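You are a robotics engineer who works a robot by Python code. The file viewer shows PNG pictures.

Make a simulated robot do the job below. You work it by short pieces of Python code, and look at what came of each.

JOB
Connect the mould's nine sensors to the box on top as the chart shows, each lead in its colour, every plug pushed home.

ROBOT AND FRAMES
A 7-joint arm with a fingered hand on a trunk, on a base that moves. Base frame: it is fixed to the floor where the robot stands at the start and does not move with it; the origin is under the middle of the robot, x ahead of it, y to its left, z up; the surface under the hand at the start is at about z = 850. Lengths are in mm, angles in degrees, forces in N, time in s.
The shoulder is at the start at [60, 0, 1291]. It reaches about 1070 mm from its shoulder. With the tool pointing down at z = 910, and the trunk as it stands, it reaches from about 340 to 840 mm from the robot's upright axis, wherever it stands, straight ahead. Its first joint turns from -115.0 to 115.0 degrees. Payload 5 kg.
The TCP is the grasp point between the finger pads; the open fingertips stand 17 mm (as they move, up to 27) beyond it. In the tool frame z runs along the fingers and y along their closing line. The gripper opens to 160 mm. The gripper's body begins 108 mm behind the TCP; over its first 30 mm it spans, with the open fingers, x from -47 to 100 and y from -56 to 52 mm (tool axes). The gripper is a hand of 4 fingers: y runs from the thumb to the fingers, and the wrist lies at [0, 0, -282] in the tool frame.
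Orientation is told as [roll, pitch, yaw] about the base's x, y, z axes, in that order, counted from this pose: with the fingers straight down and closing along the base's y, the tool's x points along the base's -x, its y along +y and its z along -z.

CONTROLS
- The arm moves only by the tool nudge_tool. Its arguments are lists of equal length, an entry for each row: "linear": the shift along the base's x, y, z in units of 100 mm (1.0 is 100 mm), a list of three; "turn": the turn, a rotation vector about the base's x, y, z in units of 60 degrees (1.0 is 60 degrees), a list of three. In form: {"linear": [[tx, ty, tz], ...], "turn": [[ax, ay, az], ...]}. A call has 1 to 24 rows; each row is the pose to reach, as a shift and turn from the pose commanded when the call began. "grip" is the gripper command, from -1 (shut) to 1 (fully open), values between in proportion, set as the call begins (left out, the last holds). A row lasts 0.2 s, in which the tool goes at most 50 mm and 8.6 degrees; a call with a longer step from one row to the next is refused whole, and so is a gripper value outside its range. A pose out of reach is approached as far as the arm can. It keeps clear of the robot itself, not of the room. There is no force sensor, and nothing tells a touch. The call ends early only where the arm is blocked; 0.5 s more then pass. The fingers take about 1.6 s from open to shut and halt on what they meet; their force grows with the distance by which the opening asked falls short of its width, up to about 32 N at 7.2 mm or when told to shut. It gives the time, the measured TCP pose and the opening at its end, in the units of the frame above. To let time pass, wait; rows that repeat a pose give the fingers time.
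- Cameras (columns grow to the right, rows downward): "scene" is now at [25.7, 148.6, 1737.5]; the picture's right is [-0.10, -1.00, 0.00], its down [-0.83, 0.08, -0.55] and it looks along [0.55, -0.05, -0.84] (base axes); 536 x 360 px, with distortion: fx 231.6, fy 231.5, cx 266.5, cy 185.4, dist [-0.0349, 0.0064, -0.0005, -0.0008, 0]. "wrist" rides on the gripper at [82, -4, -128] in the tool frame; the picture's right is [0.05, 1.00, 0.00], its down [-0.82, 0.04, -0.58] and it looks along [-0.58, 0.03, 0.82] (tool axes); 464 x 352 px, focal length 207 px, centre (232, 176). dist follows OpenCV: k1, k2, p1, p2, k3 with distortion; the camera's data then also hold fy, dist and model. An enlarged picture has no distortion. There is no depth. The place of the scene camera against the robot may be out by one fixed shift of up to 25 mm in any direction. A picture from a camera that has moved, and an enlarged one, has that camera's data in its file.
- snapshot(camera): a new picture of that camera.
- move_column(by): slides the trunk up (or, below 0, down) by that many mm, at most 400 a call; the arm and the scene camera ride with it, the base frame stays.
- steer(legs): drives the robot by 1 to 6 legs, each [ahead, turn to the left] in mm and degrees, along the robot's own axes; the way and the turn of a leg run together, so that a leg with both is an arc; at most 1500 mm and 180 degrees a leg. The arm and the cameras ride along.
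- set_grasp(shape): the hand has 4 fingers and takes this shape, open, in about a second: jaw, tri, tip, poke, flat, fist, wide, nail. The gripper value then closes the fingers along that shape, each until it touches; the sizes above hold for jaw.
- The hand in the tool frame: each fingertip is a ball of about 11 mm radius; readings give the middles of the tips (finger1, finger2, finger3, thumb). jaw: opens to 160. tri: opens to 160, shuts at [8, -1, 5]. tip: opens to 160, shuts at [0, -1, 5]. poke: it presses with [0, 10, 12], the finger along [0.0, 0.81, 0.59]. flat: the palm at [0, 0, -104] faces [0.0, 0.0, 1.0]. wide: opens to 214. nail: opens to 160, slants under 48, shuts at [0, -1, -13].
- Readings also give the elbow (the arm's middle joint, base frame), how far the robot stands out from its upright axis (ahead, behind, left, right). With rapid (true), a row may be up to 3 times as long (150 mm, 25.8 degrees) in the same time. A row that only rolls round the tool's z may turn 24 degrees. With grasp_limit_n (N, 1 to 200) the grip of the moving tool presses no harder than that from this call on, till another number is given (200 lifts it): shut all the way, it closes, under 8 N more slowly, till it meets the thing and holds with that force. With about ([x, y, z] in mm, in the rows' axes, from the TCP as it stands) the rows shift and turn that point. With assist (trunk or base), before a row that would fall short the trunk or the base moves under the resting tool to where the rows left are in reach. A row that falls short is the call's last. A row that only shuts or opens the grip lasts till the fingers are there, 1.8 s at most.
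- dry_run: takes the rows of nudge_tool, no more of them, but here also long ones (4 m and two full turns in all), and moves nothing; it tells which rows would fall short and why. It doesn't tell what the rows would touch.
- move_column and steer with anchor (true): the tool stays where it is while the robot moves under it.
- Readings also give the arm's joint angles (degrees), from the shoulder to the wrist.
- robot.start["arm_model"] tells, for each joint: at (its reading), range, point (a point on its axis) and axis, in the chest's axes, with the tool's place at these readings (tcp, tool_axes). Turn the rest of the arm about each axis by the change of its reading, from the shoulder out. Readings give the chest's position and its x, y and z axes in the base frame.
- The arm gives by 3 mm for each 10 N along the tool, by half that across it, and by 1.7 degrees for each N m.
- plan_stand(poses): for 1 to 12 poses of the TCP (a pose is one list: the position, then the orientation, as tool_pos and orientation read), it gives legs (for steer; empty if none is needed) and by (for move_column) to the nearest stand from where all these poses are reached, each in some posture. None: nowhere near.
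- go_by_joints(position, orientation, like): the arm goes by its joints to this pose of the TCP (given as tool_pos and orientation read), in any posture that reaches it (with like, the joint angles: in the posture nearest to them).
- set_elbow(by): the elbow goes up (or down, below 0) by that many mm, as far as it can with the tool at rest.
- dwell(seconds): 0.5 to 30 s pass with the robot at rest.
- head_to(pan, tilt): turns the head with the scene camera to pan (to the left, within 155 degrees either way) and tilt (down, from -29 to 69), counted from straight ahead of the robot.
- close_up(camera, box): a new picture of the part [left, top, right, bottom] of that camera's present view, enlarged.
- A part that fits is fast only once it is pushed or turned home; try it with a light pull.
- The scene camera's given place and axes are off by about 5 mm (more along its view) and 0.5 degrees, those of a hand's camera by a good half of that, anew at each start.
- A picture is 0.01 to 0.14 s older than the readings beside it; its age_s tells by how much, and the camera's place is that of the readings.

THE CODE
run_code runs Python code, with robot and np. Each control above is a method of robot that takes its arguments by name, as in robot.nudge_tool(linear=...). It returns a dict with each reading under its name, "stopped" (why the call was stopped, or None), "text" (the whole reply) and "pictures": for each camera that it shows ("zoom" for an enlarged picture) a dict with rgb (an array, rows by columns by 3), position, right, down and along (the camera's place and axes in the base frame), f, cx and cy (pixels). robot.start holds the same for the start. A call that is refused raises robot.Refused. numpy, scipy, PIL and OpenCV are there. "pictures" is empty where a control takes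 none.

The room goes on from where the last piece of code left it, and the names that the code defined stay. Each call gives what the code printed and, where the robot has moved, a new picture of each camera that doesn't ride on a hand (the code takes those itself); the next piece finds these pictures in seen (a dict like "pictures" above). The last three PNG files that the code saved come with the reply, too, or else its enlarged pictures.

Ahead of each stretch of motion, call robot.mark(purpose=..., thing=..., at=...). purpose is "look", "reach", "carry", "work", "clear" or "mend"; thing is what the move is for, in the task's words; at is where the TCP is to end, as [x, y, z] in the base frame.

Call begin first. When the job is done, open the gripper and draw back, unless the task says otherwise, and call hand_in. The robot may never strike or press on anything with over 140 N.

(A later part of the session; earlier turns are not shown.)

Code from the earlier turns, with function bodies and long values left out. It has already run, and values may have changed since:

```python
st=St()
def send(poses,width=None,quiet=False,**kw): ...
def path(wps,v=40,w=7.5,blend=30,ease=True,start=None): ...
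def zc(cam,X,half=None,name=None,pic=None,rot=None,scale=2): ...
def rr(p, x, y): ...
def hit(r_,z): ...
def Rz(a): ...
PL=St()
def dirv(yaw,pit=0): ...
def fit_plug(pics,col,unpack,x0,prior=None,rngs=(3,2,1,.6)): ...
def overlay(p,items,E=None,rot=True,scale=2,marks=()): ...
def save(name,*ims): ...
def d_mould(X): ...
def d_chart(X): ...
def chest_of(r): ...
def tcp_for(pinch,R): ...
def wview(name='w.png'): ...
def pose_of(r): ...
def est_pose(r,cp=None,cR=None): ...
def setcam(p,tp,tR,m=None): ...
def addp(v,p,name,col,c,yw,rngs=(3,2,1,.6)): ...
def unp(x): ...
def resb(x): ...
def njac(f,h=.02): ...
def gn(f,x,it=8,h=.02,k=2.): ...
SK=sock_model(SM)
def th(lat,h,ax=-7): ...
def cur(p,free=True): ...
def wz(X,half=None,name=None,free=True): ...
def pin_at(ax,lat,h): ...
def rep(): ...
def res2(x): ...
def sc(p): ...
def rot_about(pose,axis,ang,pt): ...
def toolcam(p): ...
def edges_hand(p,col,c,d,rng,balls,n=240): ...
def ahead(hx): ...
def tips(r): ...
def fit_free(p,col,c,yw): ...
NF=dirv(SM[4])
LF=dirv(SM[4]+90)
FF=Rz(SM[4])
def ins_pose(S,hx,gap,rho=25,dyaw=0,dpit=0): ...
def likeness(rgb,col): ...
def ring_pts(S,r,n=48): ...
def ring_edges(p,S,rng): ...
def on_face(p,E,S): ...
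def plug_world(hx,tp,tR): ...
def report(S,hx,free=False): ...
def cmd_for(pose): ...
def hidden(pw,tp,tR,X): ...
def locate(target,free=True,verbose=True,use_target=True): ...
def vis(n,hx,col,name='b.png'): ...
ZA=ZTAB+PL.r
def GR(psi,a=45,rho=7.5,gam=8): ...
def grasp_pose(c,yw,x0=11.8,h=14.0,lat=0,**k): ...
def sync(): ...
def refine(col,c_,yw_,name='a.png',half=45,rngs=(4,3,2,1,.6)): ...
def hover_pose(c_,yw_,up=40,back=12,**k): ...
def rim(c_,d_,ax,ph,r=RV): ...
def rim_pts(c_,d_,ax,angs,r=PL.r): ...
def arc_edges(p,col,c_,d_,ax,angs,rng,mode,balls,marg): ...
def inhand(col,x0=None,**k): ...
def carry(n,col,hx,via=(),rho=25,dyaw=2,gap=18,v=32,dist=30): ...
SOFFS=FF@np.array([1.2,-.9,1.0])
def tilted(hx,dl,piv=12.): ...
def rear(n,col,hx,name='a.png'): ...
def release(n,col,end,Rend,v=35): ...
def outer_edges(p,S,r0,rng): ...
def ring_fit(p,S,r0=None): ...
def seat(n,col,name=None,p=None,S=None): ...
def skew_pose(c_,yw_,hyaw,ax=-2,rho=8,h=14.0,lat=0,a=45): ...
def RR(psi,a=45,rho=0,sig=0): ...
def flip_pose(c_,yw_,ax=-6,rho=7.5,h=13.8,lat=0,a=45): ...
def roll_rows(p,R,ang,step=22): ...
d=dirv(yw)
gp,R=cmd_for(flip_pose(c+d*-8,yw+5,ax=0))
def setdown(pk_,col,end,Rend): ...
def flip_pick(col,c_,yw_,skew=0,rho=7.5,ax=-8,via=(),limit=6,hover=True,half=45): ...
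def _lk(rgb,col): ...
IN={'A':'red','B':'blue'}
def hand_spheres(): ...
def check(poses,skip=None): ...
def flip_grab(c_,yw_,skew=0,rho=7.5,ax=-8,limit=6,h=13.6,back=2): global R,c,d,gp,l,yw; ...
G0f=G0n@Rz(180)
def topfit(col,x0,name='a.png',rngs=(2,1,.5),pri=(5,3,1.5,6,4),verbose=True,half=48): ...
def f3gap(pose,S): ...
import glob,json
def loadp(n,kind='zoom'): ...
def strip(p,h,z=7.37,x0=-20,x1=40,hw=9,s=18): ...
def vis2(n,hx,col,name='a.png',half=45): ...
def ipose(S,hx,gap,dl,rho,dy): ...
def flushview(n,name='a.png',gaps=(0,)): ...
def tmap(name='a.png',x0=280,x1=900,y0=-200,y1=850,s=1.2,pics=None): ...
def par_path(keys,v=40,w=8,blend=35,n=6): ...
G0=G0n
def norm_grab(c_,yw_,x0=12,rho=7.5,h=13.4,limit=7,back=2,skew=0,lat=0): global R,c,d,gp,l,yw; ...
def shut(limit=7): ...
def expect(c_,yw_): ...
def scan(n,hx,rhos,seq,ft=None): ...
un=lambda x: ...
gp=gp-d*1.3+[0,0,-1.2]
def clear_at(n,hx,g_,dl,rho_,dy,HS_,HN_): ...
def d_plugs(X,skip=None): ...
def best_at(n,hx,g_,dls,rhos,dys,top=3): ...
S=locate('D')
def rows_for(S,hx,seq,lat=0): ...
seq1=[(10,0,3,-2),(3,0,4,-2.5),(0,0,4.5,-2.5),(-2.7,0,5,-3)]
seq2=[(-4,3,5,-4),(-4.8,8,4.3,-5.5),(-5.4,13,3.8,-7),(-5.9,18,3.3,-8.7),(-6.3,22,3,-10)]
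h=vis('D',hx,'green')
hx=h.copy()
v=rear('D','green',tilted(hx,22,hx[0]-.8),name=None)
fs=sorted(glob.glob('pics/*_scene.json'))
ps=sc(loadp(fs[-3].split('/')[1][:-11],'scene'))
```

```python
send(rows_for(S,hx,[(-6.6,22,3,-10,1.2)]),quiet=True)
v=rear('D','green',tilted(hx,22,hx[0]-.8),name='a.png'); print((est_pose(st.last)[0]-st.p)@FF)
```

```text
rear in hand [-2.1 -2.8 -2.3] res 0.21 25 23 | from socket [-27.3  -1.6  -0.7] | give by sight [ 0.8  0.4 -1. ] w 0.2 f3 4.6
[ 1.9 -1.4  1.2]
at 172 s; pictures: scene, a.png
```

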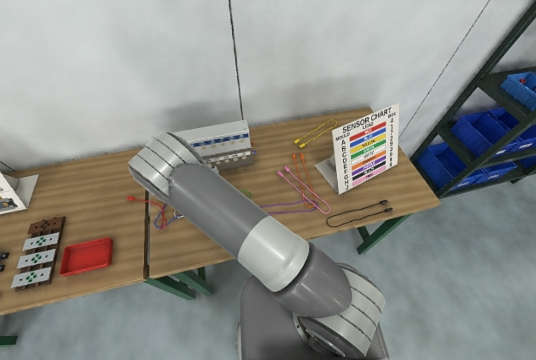

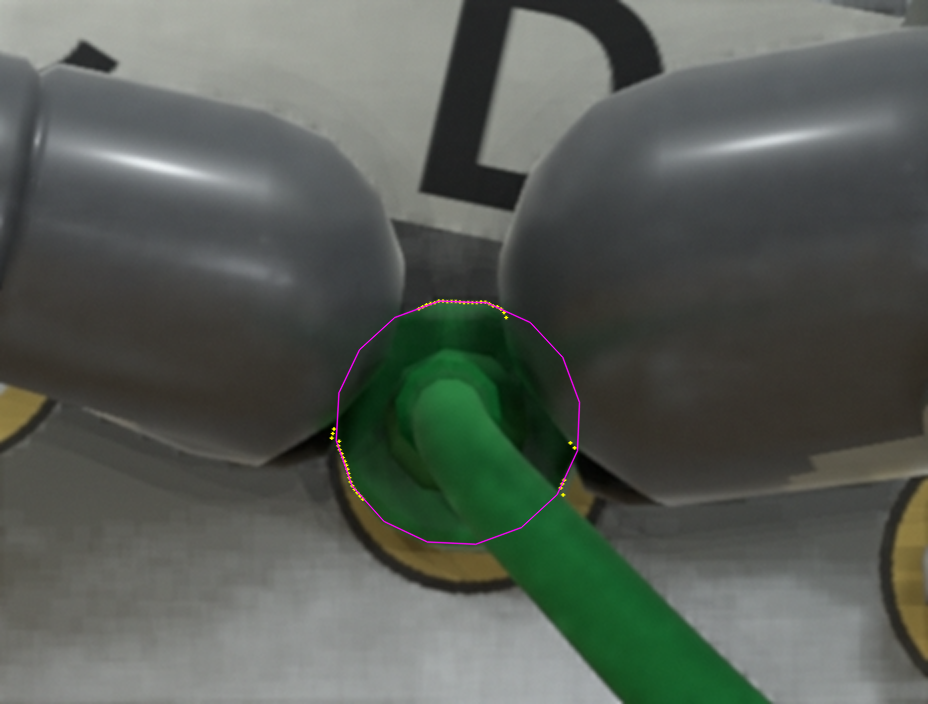

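```python
IN['D']='green'
def lastpics(kind,n=6):
    fs=sorted(glob.glob(f'pics/*_{kind}.json'),key=lambda f:int(f.split('/')[1].split('_')[0])); return [f.split('/')[1].split('_')[0] for f in fs[-n:]]
for k in lastpics('wrist',14):
    q=loadp(k,'wrist'); print(k,q['position'].round(0))
k=lastpics('scene',4); print(k)
tmap('a.png',x0=400,x1=700,y0=200,y1=600,s=2.2,pics=[sc(loadp(k[1],'scene'))])
```

```text
1122 [503. 327. 953.]
1124 [503. 327. 953.]
1141 [503. 327. 953.]
1145 [525. 324. 956.]
1147 [525. 324. 956.]
1164 [522. 323. 901.]
1166 [522. 323. 901.]
1182 [527. 325. 903.]
1184 [527. 325. 903.]
1199 [527. 325. 903.]
1202 [526. 326. 903.]
1204 [526. 326. 903.]
1221 [526. 325. 903.]
1223 [526. 325. 903.]
['1162', '1200', '1219', '1238']
at 172 s; pictures: a.png
```

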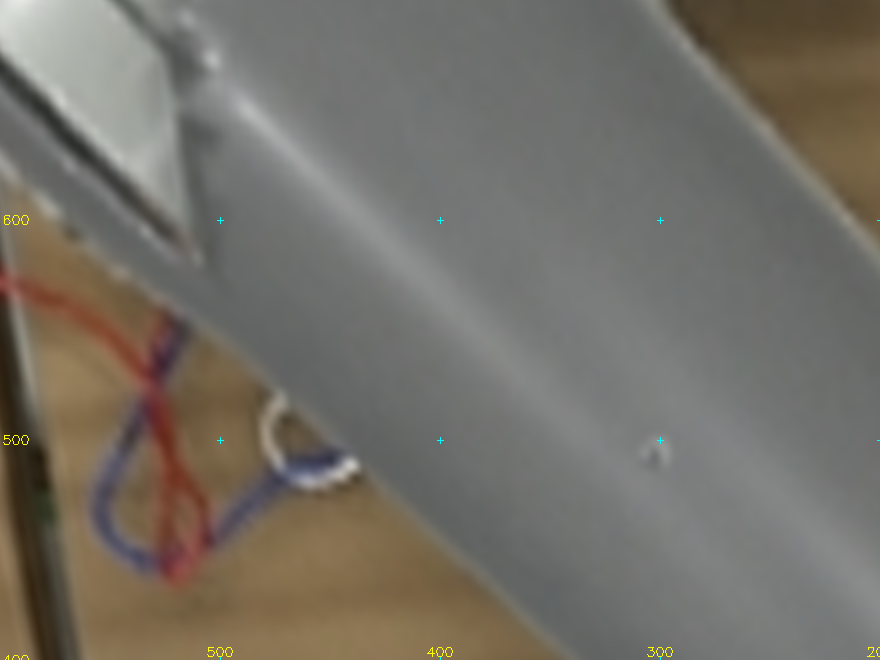

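```python
tmap('a.png',x0=400,x1=700,y0=200,y1=600,s=2.2,pics=[sc(loadp(1162,'scene'))])
q=loadp(1141,'wrist'); print(hit(rr(q,58,672),ZA),hit(rr(q,100,660),ZA+7))
```

```text
[558.4 429.  856.6] [558.8 416.4 863.6]
at 172 s; pictures: a.png
```

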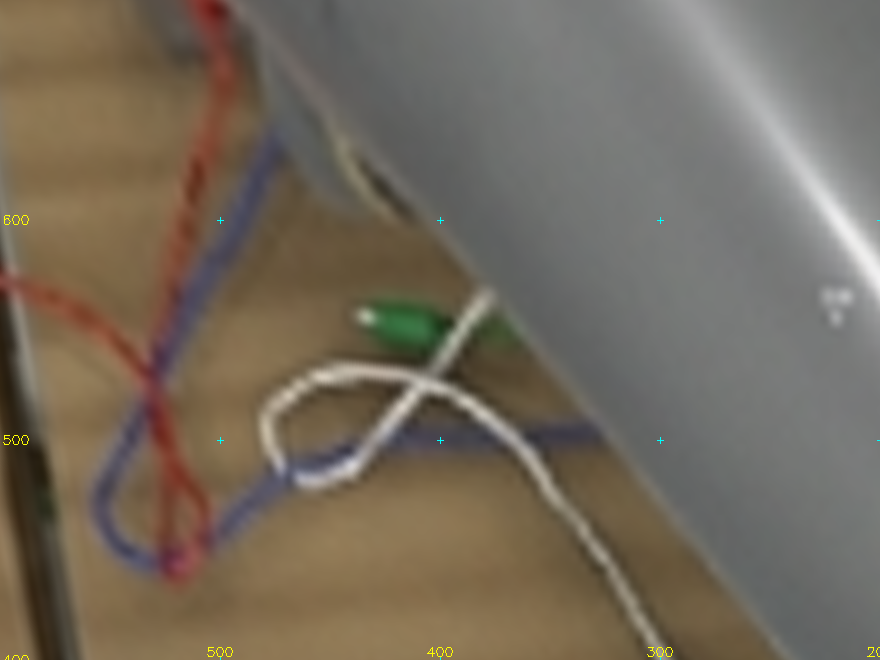

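```python
def release(n,col,keys,width=20,v=35,back=22):
    end=keys[-1][0]
    robot.mark(purpose='clear',thing=f'{col} plug in socket {n}',at=list(map(float,end)))
    r=send([(st.p,st.R)],width=width,quiet=True)
    s0=(st.p-NF*5+[0,0,4],st.R)
    pa=[s0]+path([(st.p-NF*back+[0,0,28],st.R)]+[(np.array(a,float),b) for a,b in keys],start=s0,v=v,w=7.5,blend=20); b=check(pa); 
    assert b['chart'][0]>5 and b['mould'][0]>1
    return send(pa)
release('D','green',[((590,350,975),RR(35,52,0,0)),((545,345,955),RR(72,45,7,0))],width=20)
pw=cur(wview()); tmap(x0=400,x1=750,y0=50,y1=600,s=2)
```

```text
clearance {'table': (16.4, 'f1', 0), 'mould': (26.4, 'f3', 0), 'chart': (308.2, 'wrist', 11), 'plugs': (2.2, 'f3', 0)} rows 12 | every row is in reach
t 177.5 pos [544.1, 345.6, 954.7] ori [9.8, -44.6, 65.0] w 20.6 stopped None
  cmd [545. 345. 955.] [  9.9 -44.6  65.1] tips [[30.0, 124.3, -14.5], [-0.5, 21.2, -12.4], [-30.4, 125.4, -14.8], [-0.4, -22.9, -14.0]] q [-12.7, 48.7, 6.5, 114.5, -69.1, -40.7, -47.4] elb [366.0, 73.8, 1516.0] chest [0.1, -0.5, 1290.6]
at 178 s; pictures: scene, w.png, a.png
```

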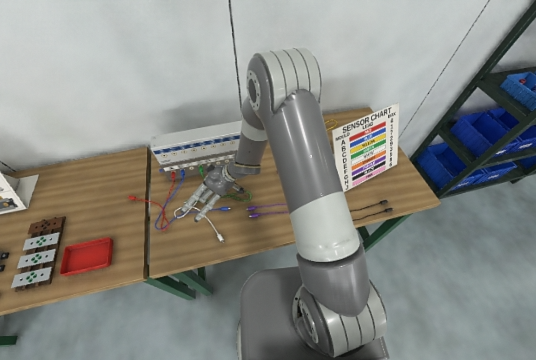

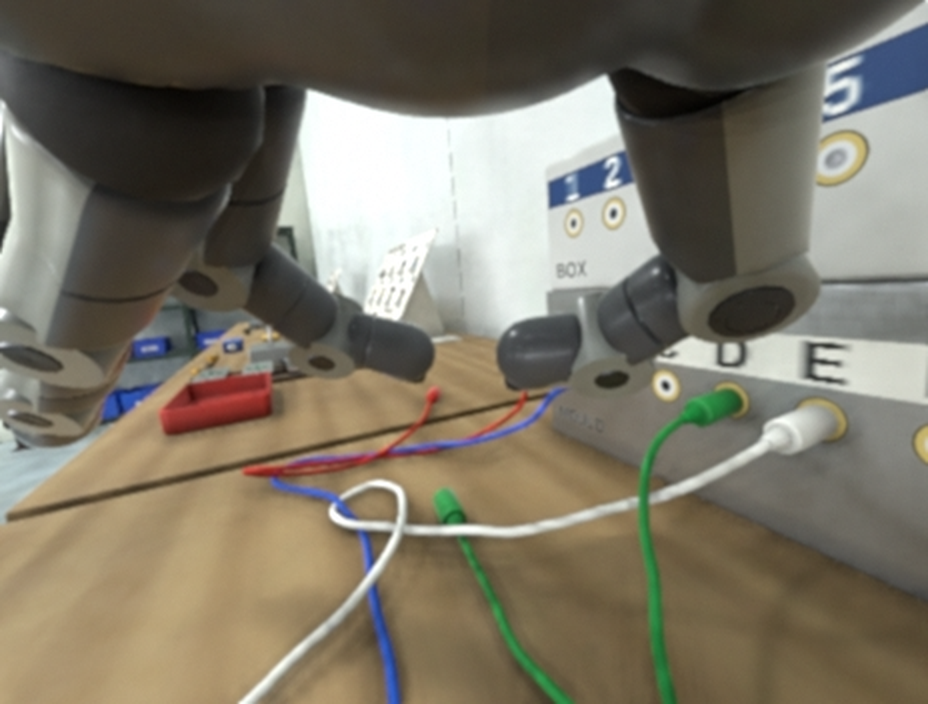

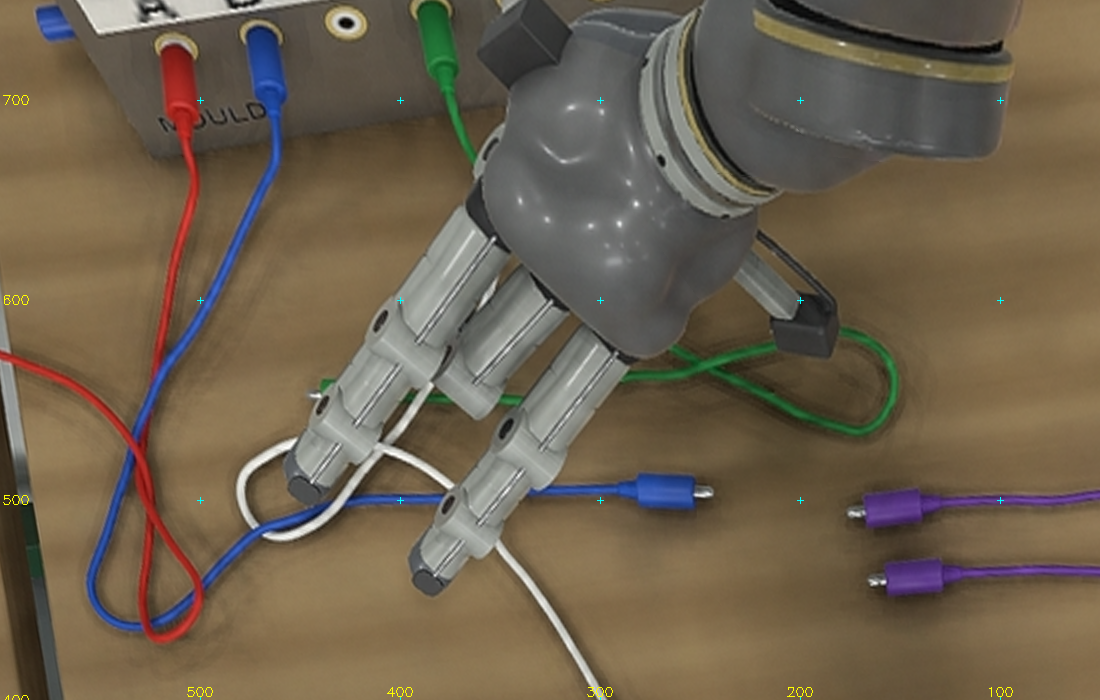

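```python
x=seat('D','green',name='a.png'); p_,S_=flushview('E',name='b.png')
```

```text
seat D green gap 0.38 yaw 3.1 pitch 1.7 res 0.22 90 ring ([-0.05, 0.05, 9.98], 48)
at 178 s; pictures: a.png, b.png
```

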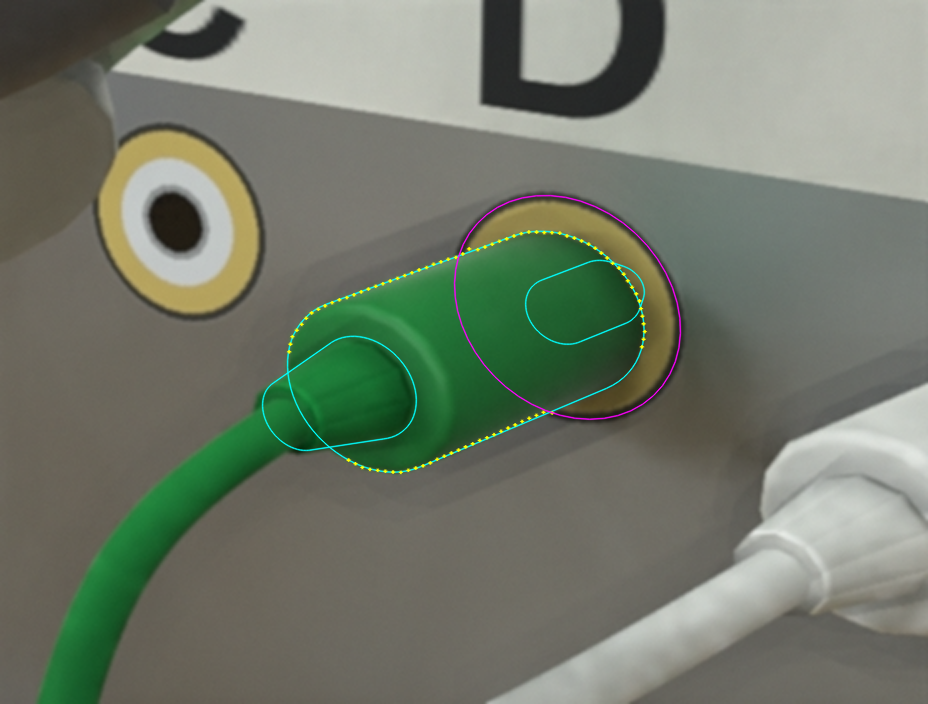

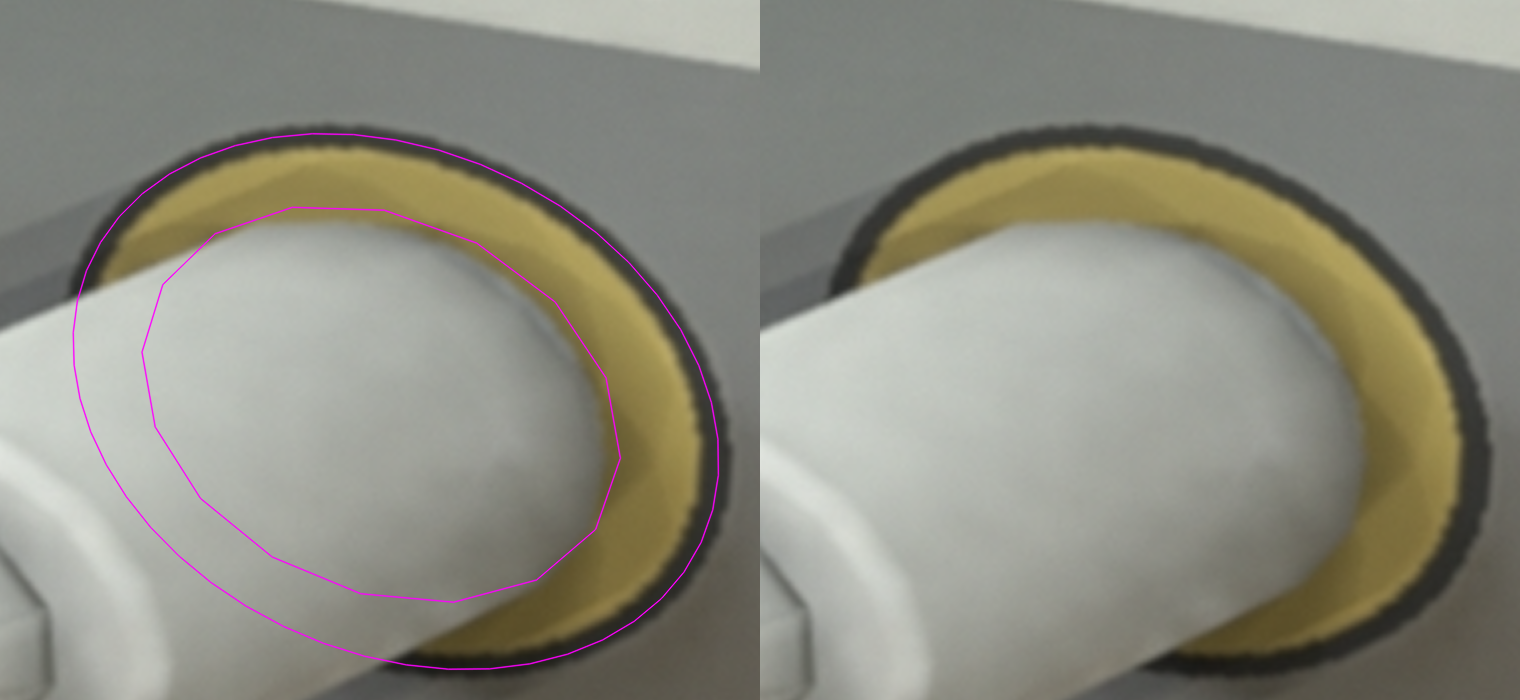

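```python
def hover(col,c_,yw_,via=(),rho=7.5,up=45,back=14,x0=10.5,width=None,half=45,skew=0,v=40,rapid=False,w=7.5):
    hp_=hover_pose(c_,yw_+skew,up=up,back=back,x0=x0,gam=0,rho=rho); g=grasp_pose(c_,yw_+skew,x0=x0,gam=0,rho=rho)
    pa=path([(np.array(a,float),b) for a,b in via]+[hp_],v=v,w=w,blend=35); b=check(pa+[g]); assert b['ok'] and b['mould'][0]>4 and b['chart'][0]>5 and b['plugs'][0]>3
    robot.mark(purpose='reach',thing=f'{col} plug',at=list(map(float,g[0])))
    send(pa,quiet=True,width=width,**(dict(rapid=True) if rapid else {})); wview()
    return refine(col,c_,yw_,half=half)
cp,yp=hover('pink',np.array([690,-27,ZA]),35,via=[((570,160,975),RR(58,45,7,0)),((645,-35,945),RR(38,45,7.5,0))],width=22)
```

```text
clearance {'table': (3.6, 'f1', 13), 'mould': (88.2, 'th', 0), 'chart': (32.4, 'wrist', 13), 'plugs': (78.8, 'th', 0)} rows 14 | every row is in reach
pink at [688.8 -25.4 856.6] 32.9 moved [-0.1  1.9  0. ] res 0.25 101 | free [-0.8 -0.   0.3] 33.0 0.25
at 181 s; pictures: scene, w.png, a.png
```

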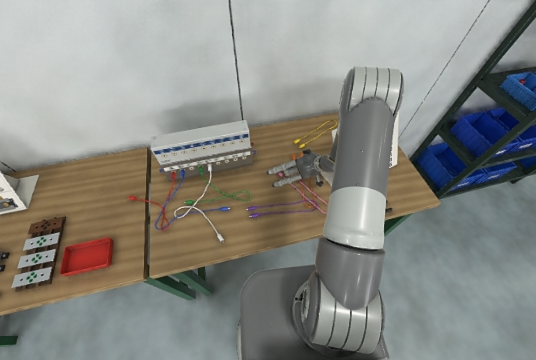

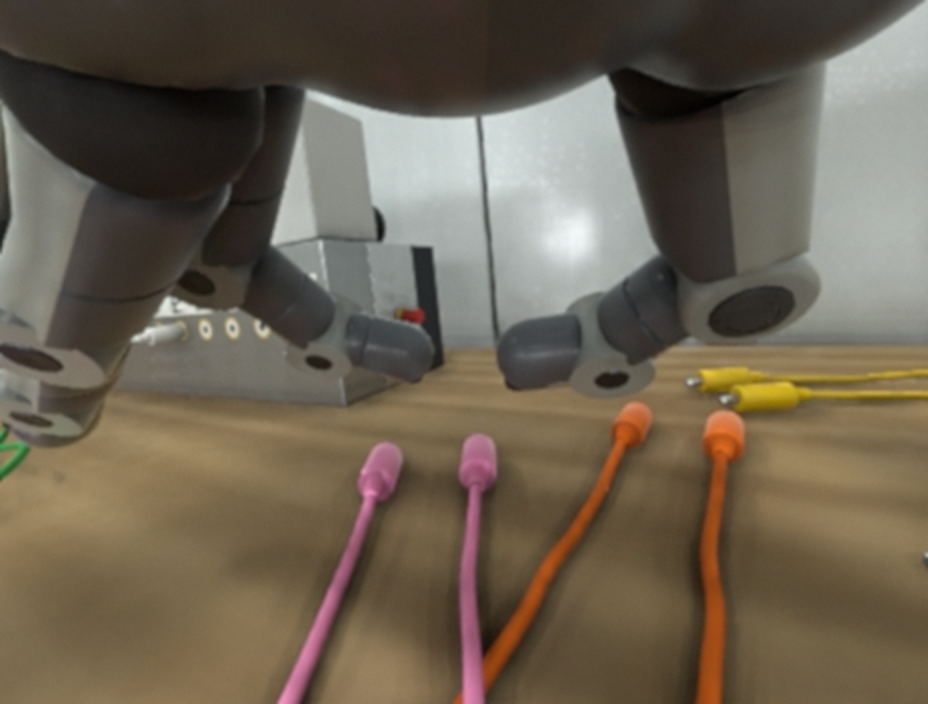

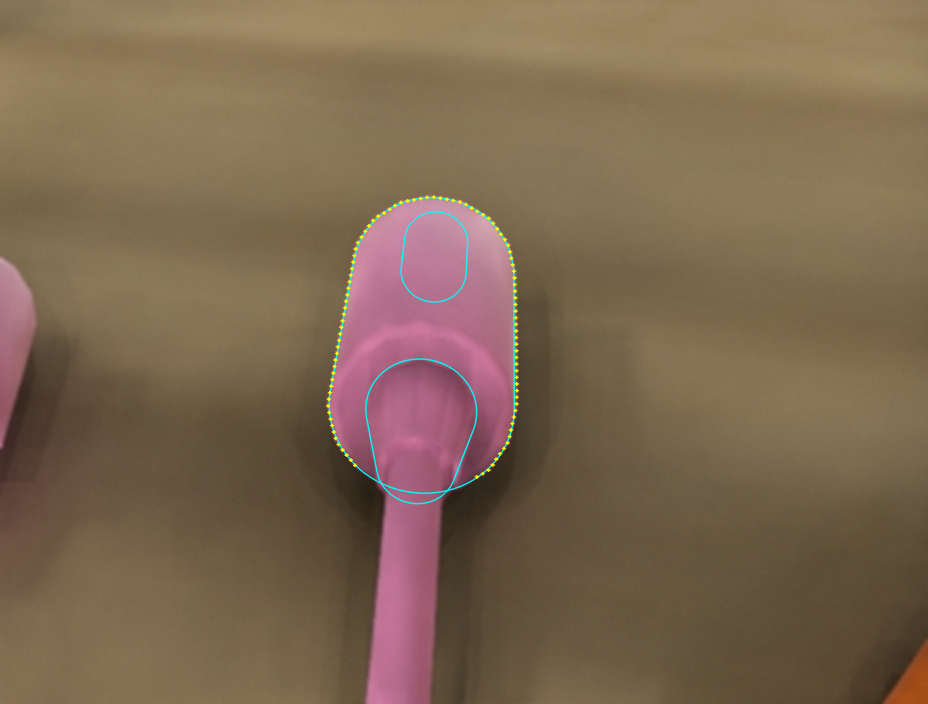

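```python
def handfit(col,e_,name='a.png'):
    p=toolcam(zc('wrist',st.p+d*5)); un=lambda x:(x[:3],dirv(x[3],x[4]))
    x,E,e,n=fit_plug([p],col,un,e_,prior=lambda x:(x-e_)/[8,8,8,3,.3],rngs=(2,1,.5)); print('before closing: expected',e_,'seen',x,round(e,2),n)
    if name: save(name,overlay(p,[un(x)],E[0]))
    return x
def pick(col,c_,yw_,n,rho=8,h=12.3,x0=10.3,skew=0,lat=0,lift=True):
    global gp
    norm_grab(c_,yw_,x0=x0,rho=rho,h=h,skew=skew,lat=lat)
    e_=expect(c_,yw_); x=handfit(col,e_)
    if x[2]<-2.2 or abs(x[1]+3.5)>5 or abs(x[0]-e_[0])>5: print('NOT CLOSED'); return x
    gp=gp+d*np.clip(.5*(x[0]+e_[0])-10.7,-2.5,2.5)+[0,0,np.clip(x[2]+.2,-1.5,0)]
    shut(7)
    if not 4.2<st.last['width']<11: print('ODD WIDTH'); return x
    robot.mark(purpose='carry',thing=f'{col} plug to socket {n}',at=list(map(float,SK[n]-NF*35)))
    send([(gp+[0,0,7],R),(gp+[0,0,13],R),(gp+[0,0,18],R)],width=0,grasp_limit_n=200,quiet=True); print('w',st.last['width'],st.last['fingertips'])
    return inhand(col,[11,-3,-1,-skew*.3,0.5])
hx=pick('pink',cp,yp,'J')
```

```text
clearance {'table': (2.1, 'th', 4), 'mould': (111.4, 'f3', 4), 'chart': (34.7, 'th', 0), 'plugs': (232.4, 'f3', 4)} rows 5 | every row is in reach
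off [-0.4  0.5  1.8] rot [-0.21, 0.01, -0.09]
tips [[-42.2, 129.2, 15.4], [-19.4, 24.3, 21.2], [0.3, 124.4, 58.1], [-20.9, -20.3, 15.4]]
before closing: expected [11.  -4.6 -0.5  0.1  0. ] seen [11.2 -4.1 -0.5  0.3 -0. ] 0.3 100
off [0.1 0.2 3.5] rot [0.36, 0.09, 0.15]
tips [[-36.4, 121.4, 10.7], [-18.3, 15.4, 19.4], [10.1, 105.5, 46.7], [-20.0, -15.6, 16.9]]
w 4.1
ODD WIDTH
at 184 s; pictures: scene, a.png, b.png
```

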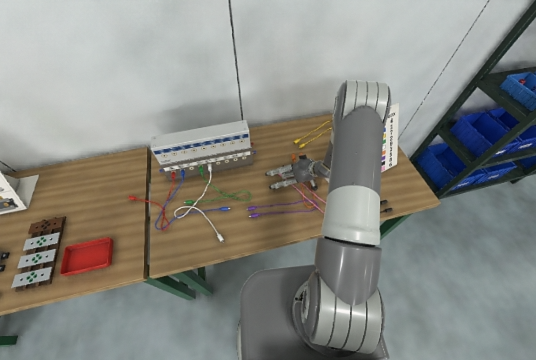

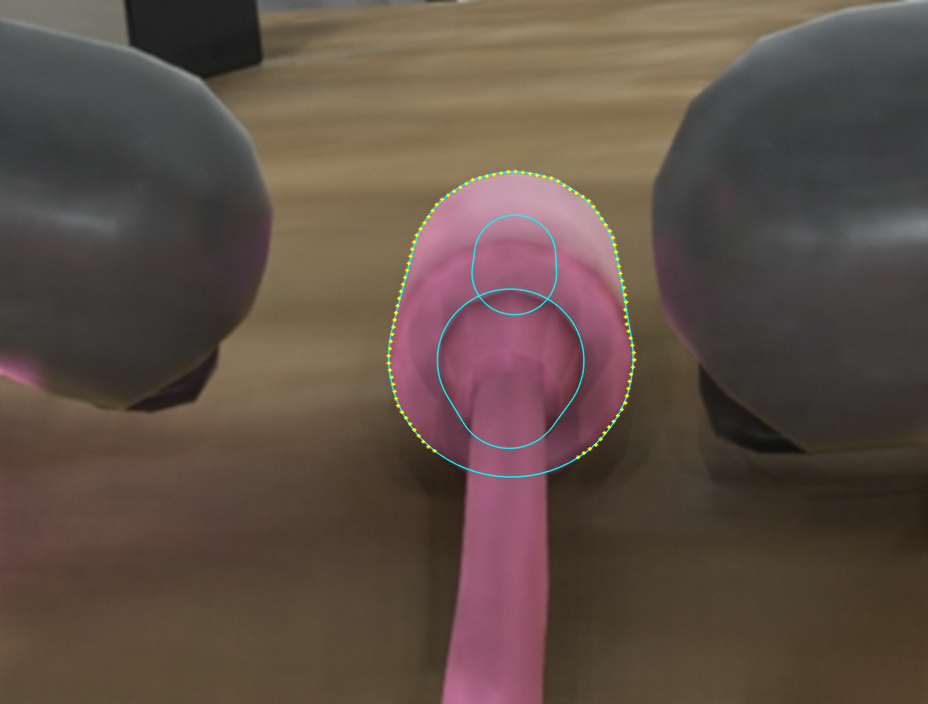

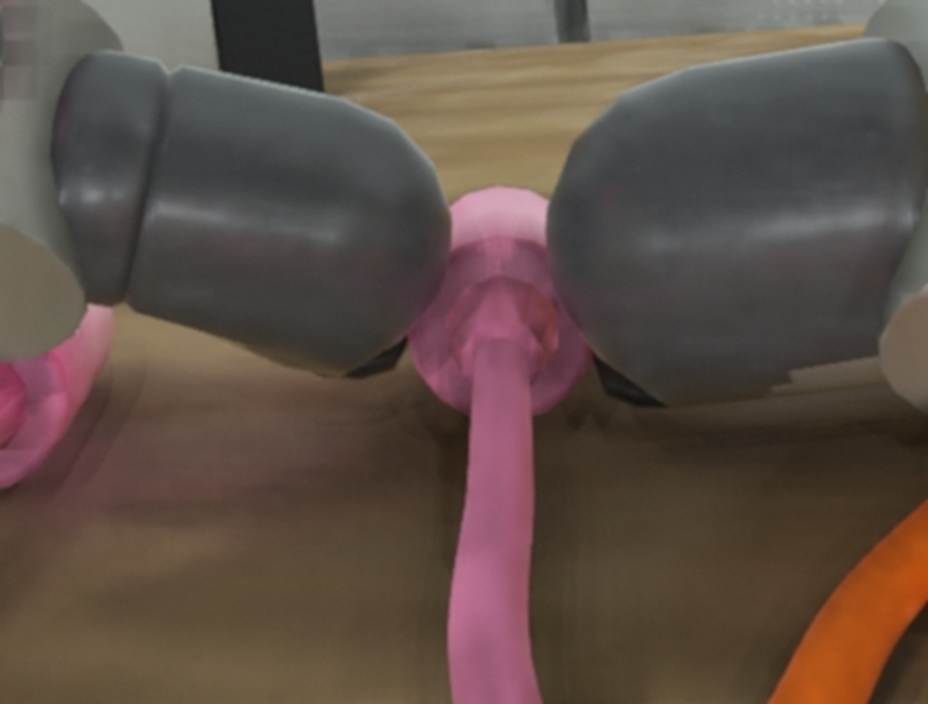

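```python
hx=inhand('pink',[11,-3,-1.5,0,0])
```

```text
in hand [11.28, -2.91, -0.81, 0.96, -0.83] sd [0.38, 0.04, 0.08, 0.18, 0.12] res 0.14 44 18 35
at 184 s; pictures: a.png
```

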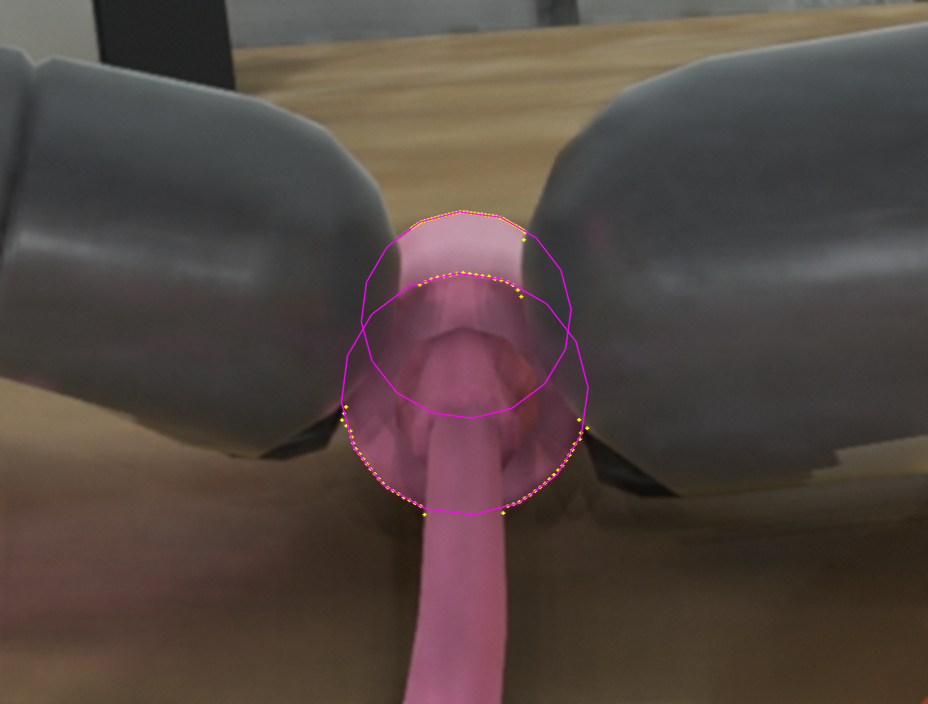

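```python
def lift(col,n,hx):
    robot.mark(purpose='carry',thing=f'{col} plug to socket {n}',at=list(map(float,SK[n]-NF*35)))
    send([(gp+[0,0,7],R),(gp+[0,0,13],R),(gp+[0,0,19],R),(gp+[0,0,25],R)],width=0,grasp_limit_n=200,quiet=True); print('w',st.last['width'],st.last['fingertips'])
    ft=st.last['fingertips']; assert ft[1][1]-ft[3][1]>25,'lost'
    return topfit(col,hx) if G0 is G0f else inhand(col,hx)
def bring(n,col,hx,via,rho,gap=18,v=32,dist=20,up=12,minplug=2):
    sg=-1 if G0 is G0f else 1
    p1,R1=ins_pose(SK[n]+SOFFS*(sg>0),hx,gap,rho=rho*sg,dyaw=2*sg)
    pa=path([(np.array(a,float),b) for a,b in via]+[(p1-NF*dist+[0,0,up],R1),(p1,R1)],v=v,w=7,blend=30)
    b=check(pa); assert b['ok'] and b['plugs'][0]>minplug and b['mould'][0]>5 and b['chart'][0]>8 and b['table'][0]>3
    r=send(pa,quiet=True); print('w',r['width'],r['fingertips'],r['joint angles'])
    h=topfit(col,hx,half=58) if sg<0 else inhand(col,hx); S=locate(n); report(S,h,True); sync(); wview()
    return h,S
hx=lift('pink','J',hx)
hx,S=bring('J','pink',hx,[((662,0,925),RR(30,45,10,0)),((645,110,935),RR(18,45,13,0))],rho=15)
```

```text
w 1.6 [[30.0, 101.3, 0.8], [0.3, 12.4, -11.3], [-30.0, 94.9, 3.7], [-0.1, -18.5, -12.1]]
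in hand [11.88, -2.68, -1.1, 5.39, -0.68] sd [0.41, 0.04, 0.09, 0.19, 0.13] res 0.14 42 18 34
clearance {'table': (20.8, 'f1', 0), 'mould': (12.0, 'f3', 8), 'chart': (47.4, 'th', 0), 'plugs': (48.1, 'f1', 8)} rows 9 | every row is in reach
w 0.9 [[29.8, 95.5, 3.6], [-0.3, 11.5, -10.9], [-30.0, 94.9, 3.7], [-0.1, -18.5, -12.1]] [-10.4, 53.0, 2.2, 118.1, 3.1, -43.2, -58.4]
in hand [11.96, -2.69, -1.35, 6.69, -1.71] sd [0.47, 0.04, 0.1, 0.21, 0.15] res 0.11 40 12 29
socket J shift [0.95, -0.8, 0.54, 0.01, 0.01, 0.09] sd [0.26, 0.05, 0.05] {'J': (14, [-0.7, 0.7]), 'F': (48, [-1.3, 0.7]), 'G': (48, [-1.2, 0.7]), 'H': (16, [-1.0, 0.7]), '8': (37, [-1.0, 0.3]), '9': (24, [-0.8, 0.2])}
tip-socket (in,left,up) [-18.1   0.9   0. ] yaw 3.6 pitch -0.6 give [-0.4  0.3  0.1] [0.04, -0.0, 0.04] w 0.9
at 187 s; pictures: scene, a.png, w.png
```

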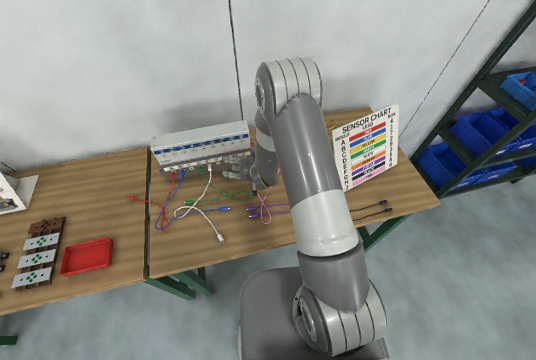

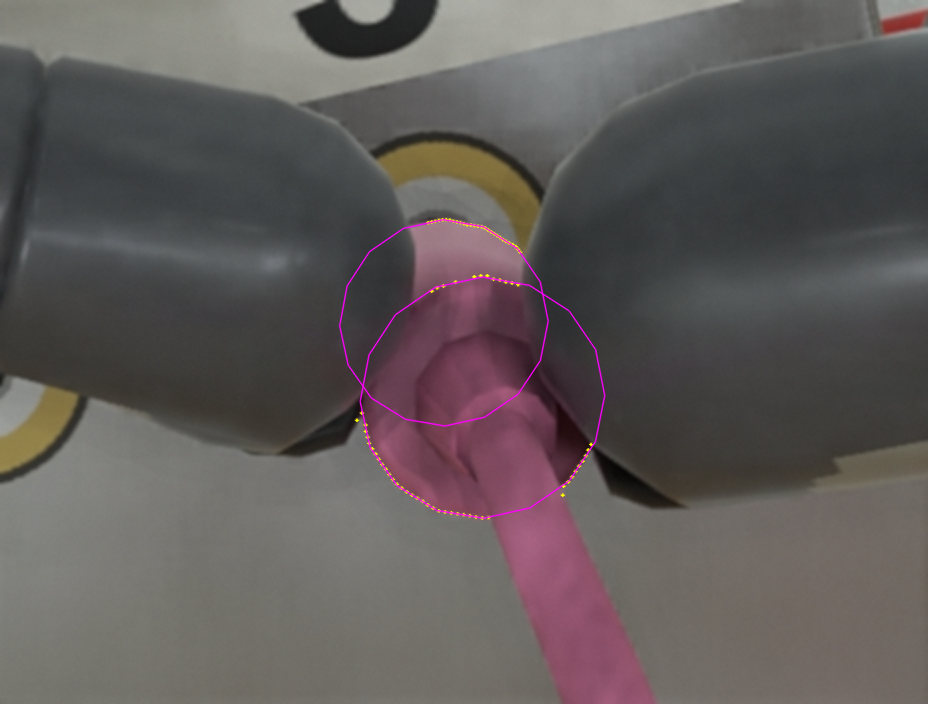

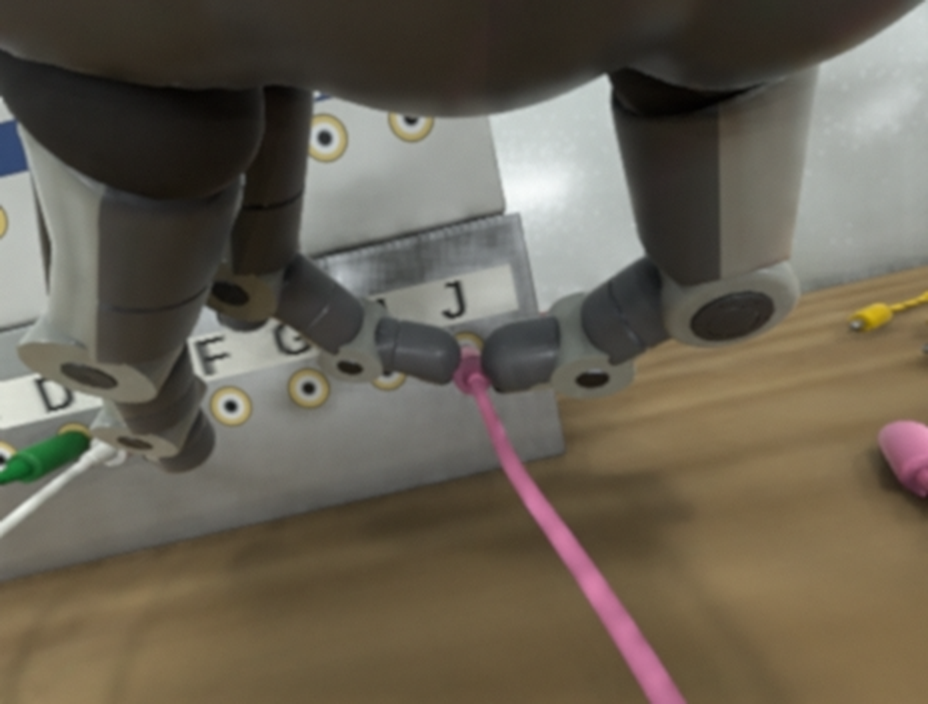

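```python
def yawed(hx,yaw):
    piv=hx[0]-.8; N=hx[:3]-dirv(hx[3],hx[4])*piv; return np.r_[N+dirv(yaw,hx[4])*piv,yaw,hx[4]]
def rows2(S,hx,seq,show=False):
    """seq rows: gap, hinge, hand's yaw, roll, dz, share of the plug's yaw in the hand that is left"""
    sg=-1 if G0 is G0f else 1; out=[]; gaps=[]
    for g_,dl,hy,rho_,dz,k in seq:
        h=yawed(hx,hx[3]*k); q=ipose(S+[0,0,dz],h,g_,dl,sg*rho_,sg*hy+h[3]); out.append(cmd_for(q)); gaps.append(float(f3gap(q,S)[0]))
    if show: print('spare finger',gaps)
    return out
seq1=[(10,0,3,15,0,1),(3,0,4,15,0,1),(0,0,4,15,0,1),(-2.8,0,4,15,0,1)]
seq2=[(-3.8,2,4.3,15,0,.7),(-4.5,7,4,15,0,.4),(-5.2,12,3.5,15,0,.15),(-5.8,17,3,15,0,0),(-6.3,22,2.5,15,0,0)]
seq3=[(-9,22,2.5,15,.8,0),(-12.5,22,2.5,15,1.6,0),(-15.5,22,2.5,15,2.2,0),(-17.5,22,2.5,15,2.6,0)]
b=check(rows2(S,hx,seq1+seq2+seq3[:1],True))
robot.mark(purpose='work',thing='push pink plug into socket J',at=list(map(float,SK['J']-NF*25)))
send(rows2(S,hx,seq1),quiet=True)
h=vis('J',hx,'pink')
```

```text
spare finger [16.4, 11.0, 8.0, 5.2, 5.6, 6.5, 7.1, 7.9, 8.8, 6.1]
clearance {'table': (10.0, 'cam', 8), 'mould': (4.0, 'f3', 3), 'chart': (232.4, 'th', 1), 'plugs': (41.5, 'f1', 9)} rows 10 | every row is in reach
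in hand [11.88, -2.76, -1.6, 6.85, -2.75] sd [0.45, 0.05, 0.1, 0.21, 0.15] res 0.15 40 13 28
   tip-socket [ 1.9 -0.   0. ] yaw 10.8 pitch 1.7 give by sight [-2.1  0.3  0.1] by reading [-1.1  0.2  1.5] w 0.8
at 189 s; pictures: scene, b.png
```

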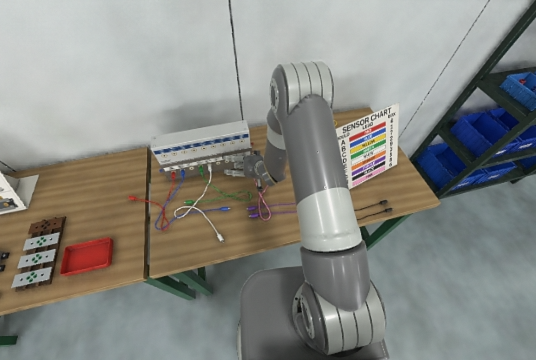

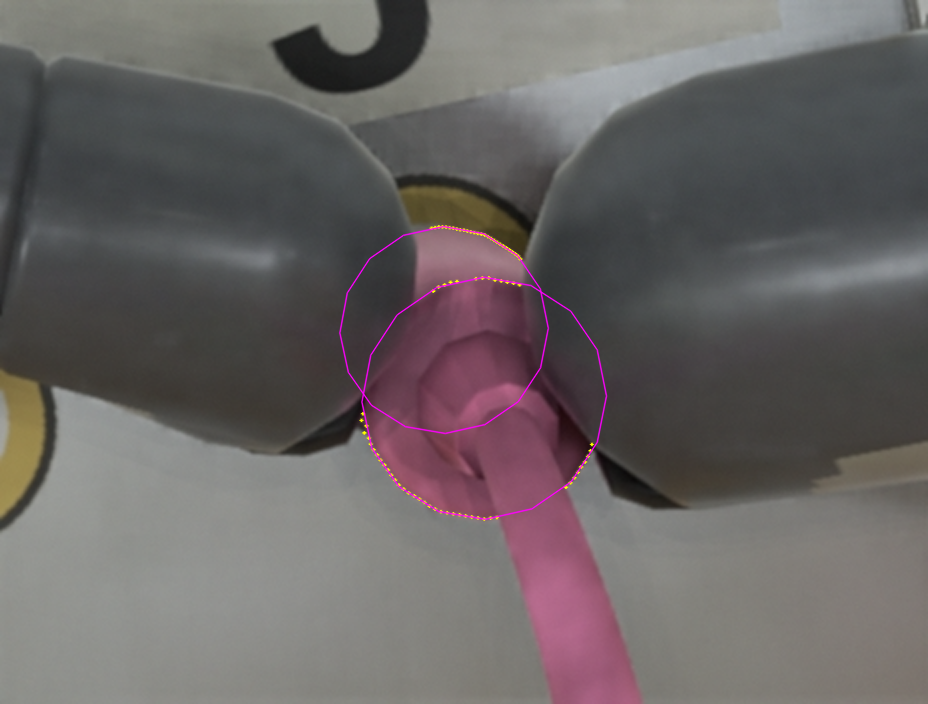

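```python
hx=h.copy()
seq2=[(-3.9,2,4.3,15,0,.7),(-4.6,6,4,15,0,.4),(-5.2,11,3.5,15,0,.15),(-5.8,16,3,15,0,0),(-6.3,20,2.5,15,0,0)]
seq3=[(-9,20,2.5,15,.8,0),(-12.5,20,2.5,15,1.6,0),(-15.5,20,2.5,15,2.2,0),(-17.5,20,2.5,15,2.6,0)]
send(rows2(S,hx,seq2),quiet=True)
h2=tilted(yawed(hx,0),20,hx[0]-.8)
v=rear('J','pink',h2,name='b.png')
if abs(v[1])<4 and abs(v[2])<3.5 and v[0]>-36.2:
    send(rows2(S,hx,seq3),quiet=True)
    v=rear('J','pink',h2)
```

```text
rear in hand [-6.9 -3.6 -0.2] res 1.05 29 21 | from socket [-37.8  -2.5  -3.4] | give by sight [-3.  -0.7 -1.4] w 1.0 f3 9.6
at 190 s; pictures: scene, b.png
```

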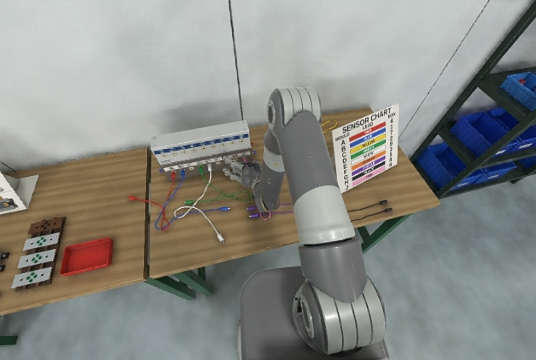

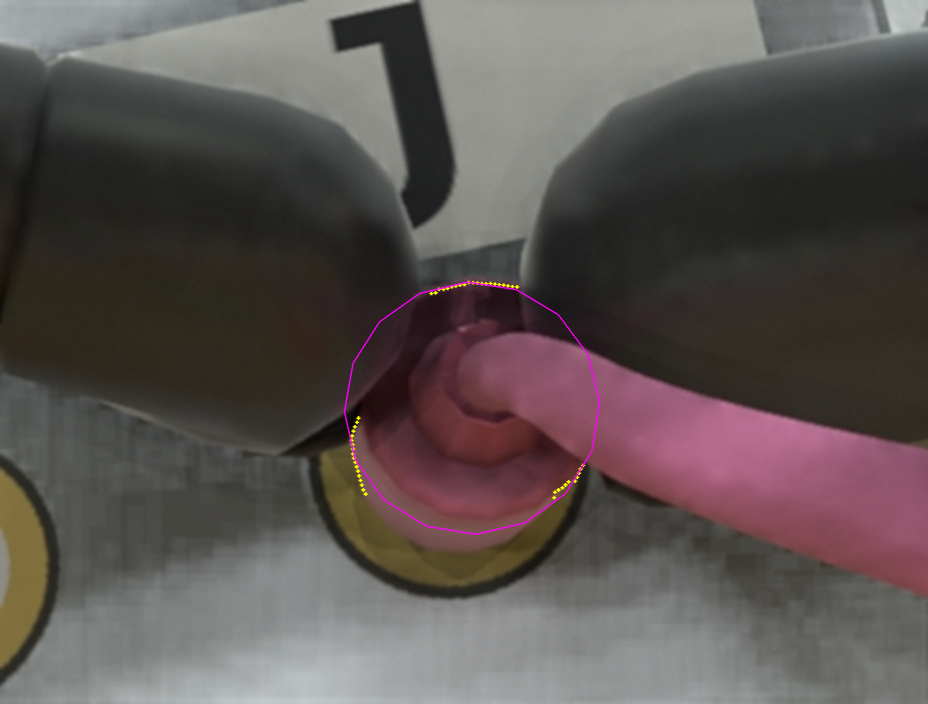

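```python
seq3=[(-8.5,20,2.5,15,2.0,0),(-12.5,20,2.5,15,3.0,0),(-15.5,20,2.5,15,3.6,0),(-17.5,20,2.5,15,4.0,0)]
send(rows2(S+LF*1.2,hx,seq3),quiet=True)
def depth(n,hx_,name='a.png'):
    """how deep the pin would be, from the hand's place seen against the panel"""
    S_=locate(n,free=False,verbose=False,use_target=False); Rw=st.tR@G0.T; N=st.tp+Rw@(hx_[:3]-dirv(hx_[3],hx_[4])*(hx_[0]-.8))
    v=(N-S_)@FF; print('   nails from socket',v,'depth %.1f'%(v[0]+hx_[0]-.8+PL.L/2+PL.pin),'give by reading',(st.tp-st.p-st.dp)@FF,'w',st.last['width'],'f',f3gap((st.tp,st.tR),S_)[0])
    if name: zc('wrist',S_-NF*20,name=name)
    return v
v=depth('J',hx)
```

```text
nails from socket [-24.   -1.4   1.6] depth 10.9 give by reading [-5.7 -1.1 -1.2] w 1.9 f 3.2
at 191 s; pictures: scene, a.png
```

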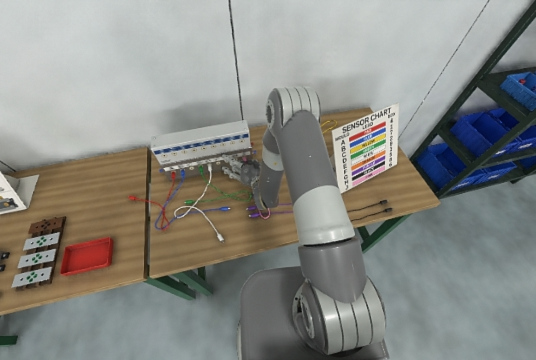

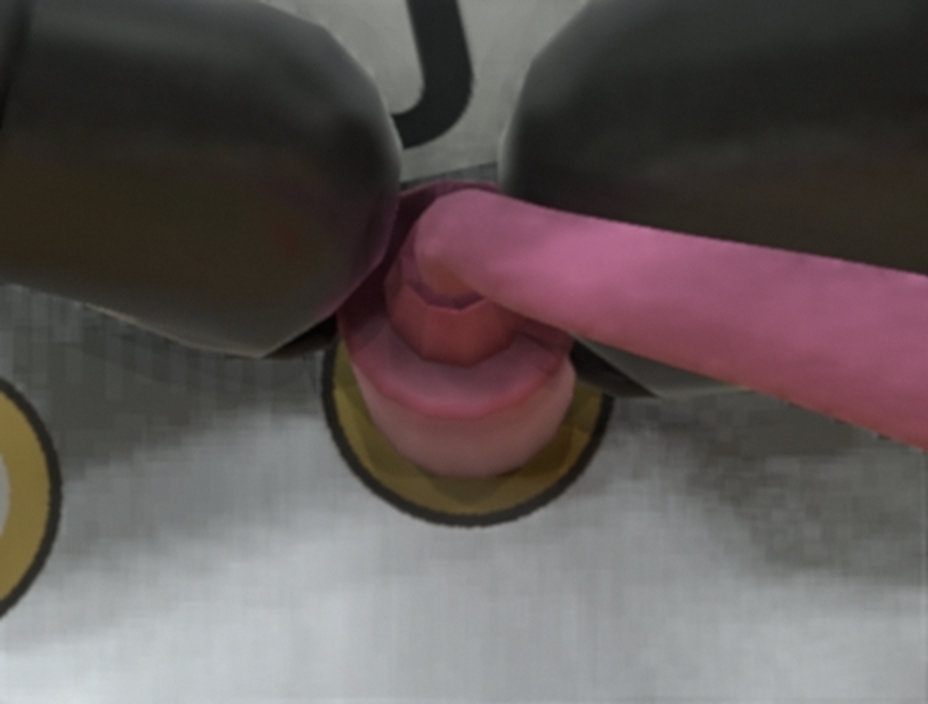

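```python
send(rows2(S+LF*1.2,hx,[(-20,20,2.5,15,3.2,0)]),quiet=True)
v1=depth('J',hx,'b.png')
robot.mark(purpose='work',thing='light pull on pink plug in socket J',at=list(map(float,SK['J']-NF*26)))
send(rows2(S+LF*1.2,hx,[(-14,20,2.5,15,2.4,0),(-8.3,20,2.5,15,1.4,0)]),quiet=True)
v2=depth('J',hx)
```

```text
nails from socket [-23.4  -1.2   1.3] depth 11.5 give by reading [-8.5 -0.5 -0.4] w 2.5 f 2.8
   nails from socket [-24.3  -1.1   1.1] depth 10.6 give by reading [ 2.7 -0.9  1.1] w 0.9 f 3.9
at 192 s; pictures: scene, b.png, a.png
```

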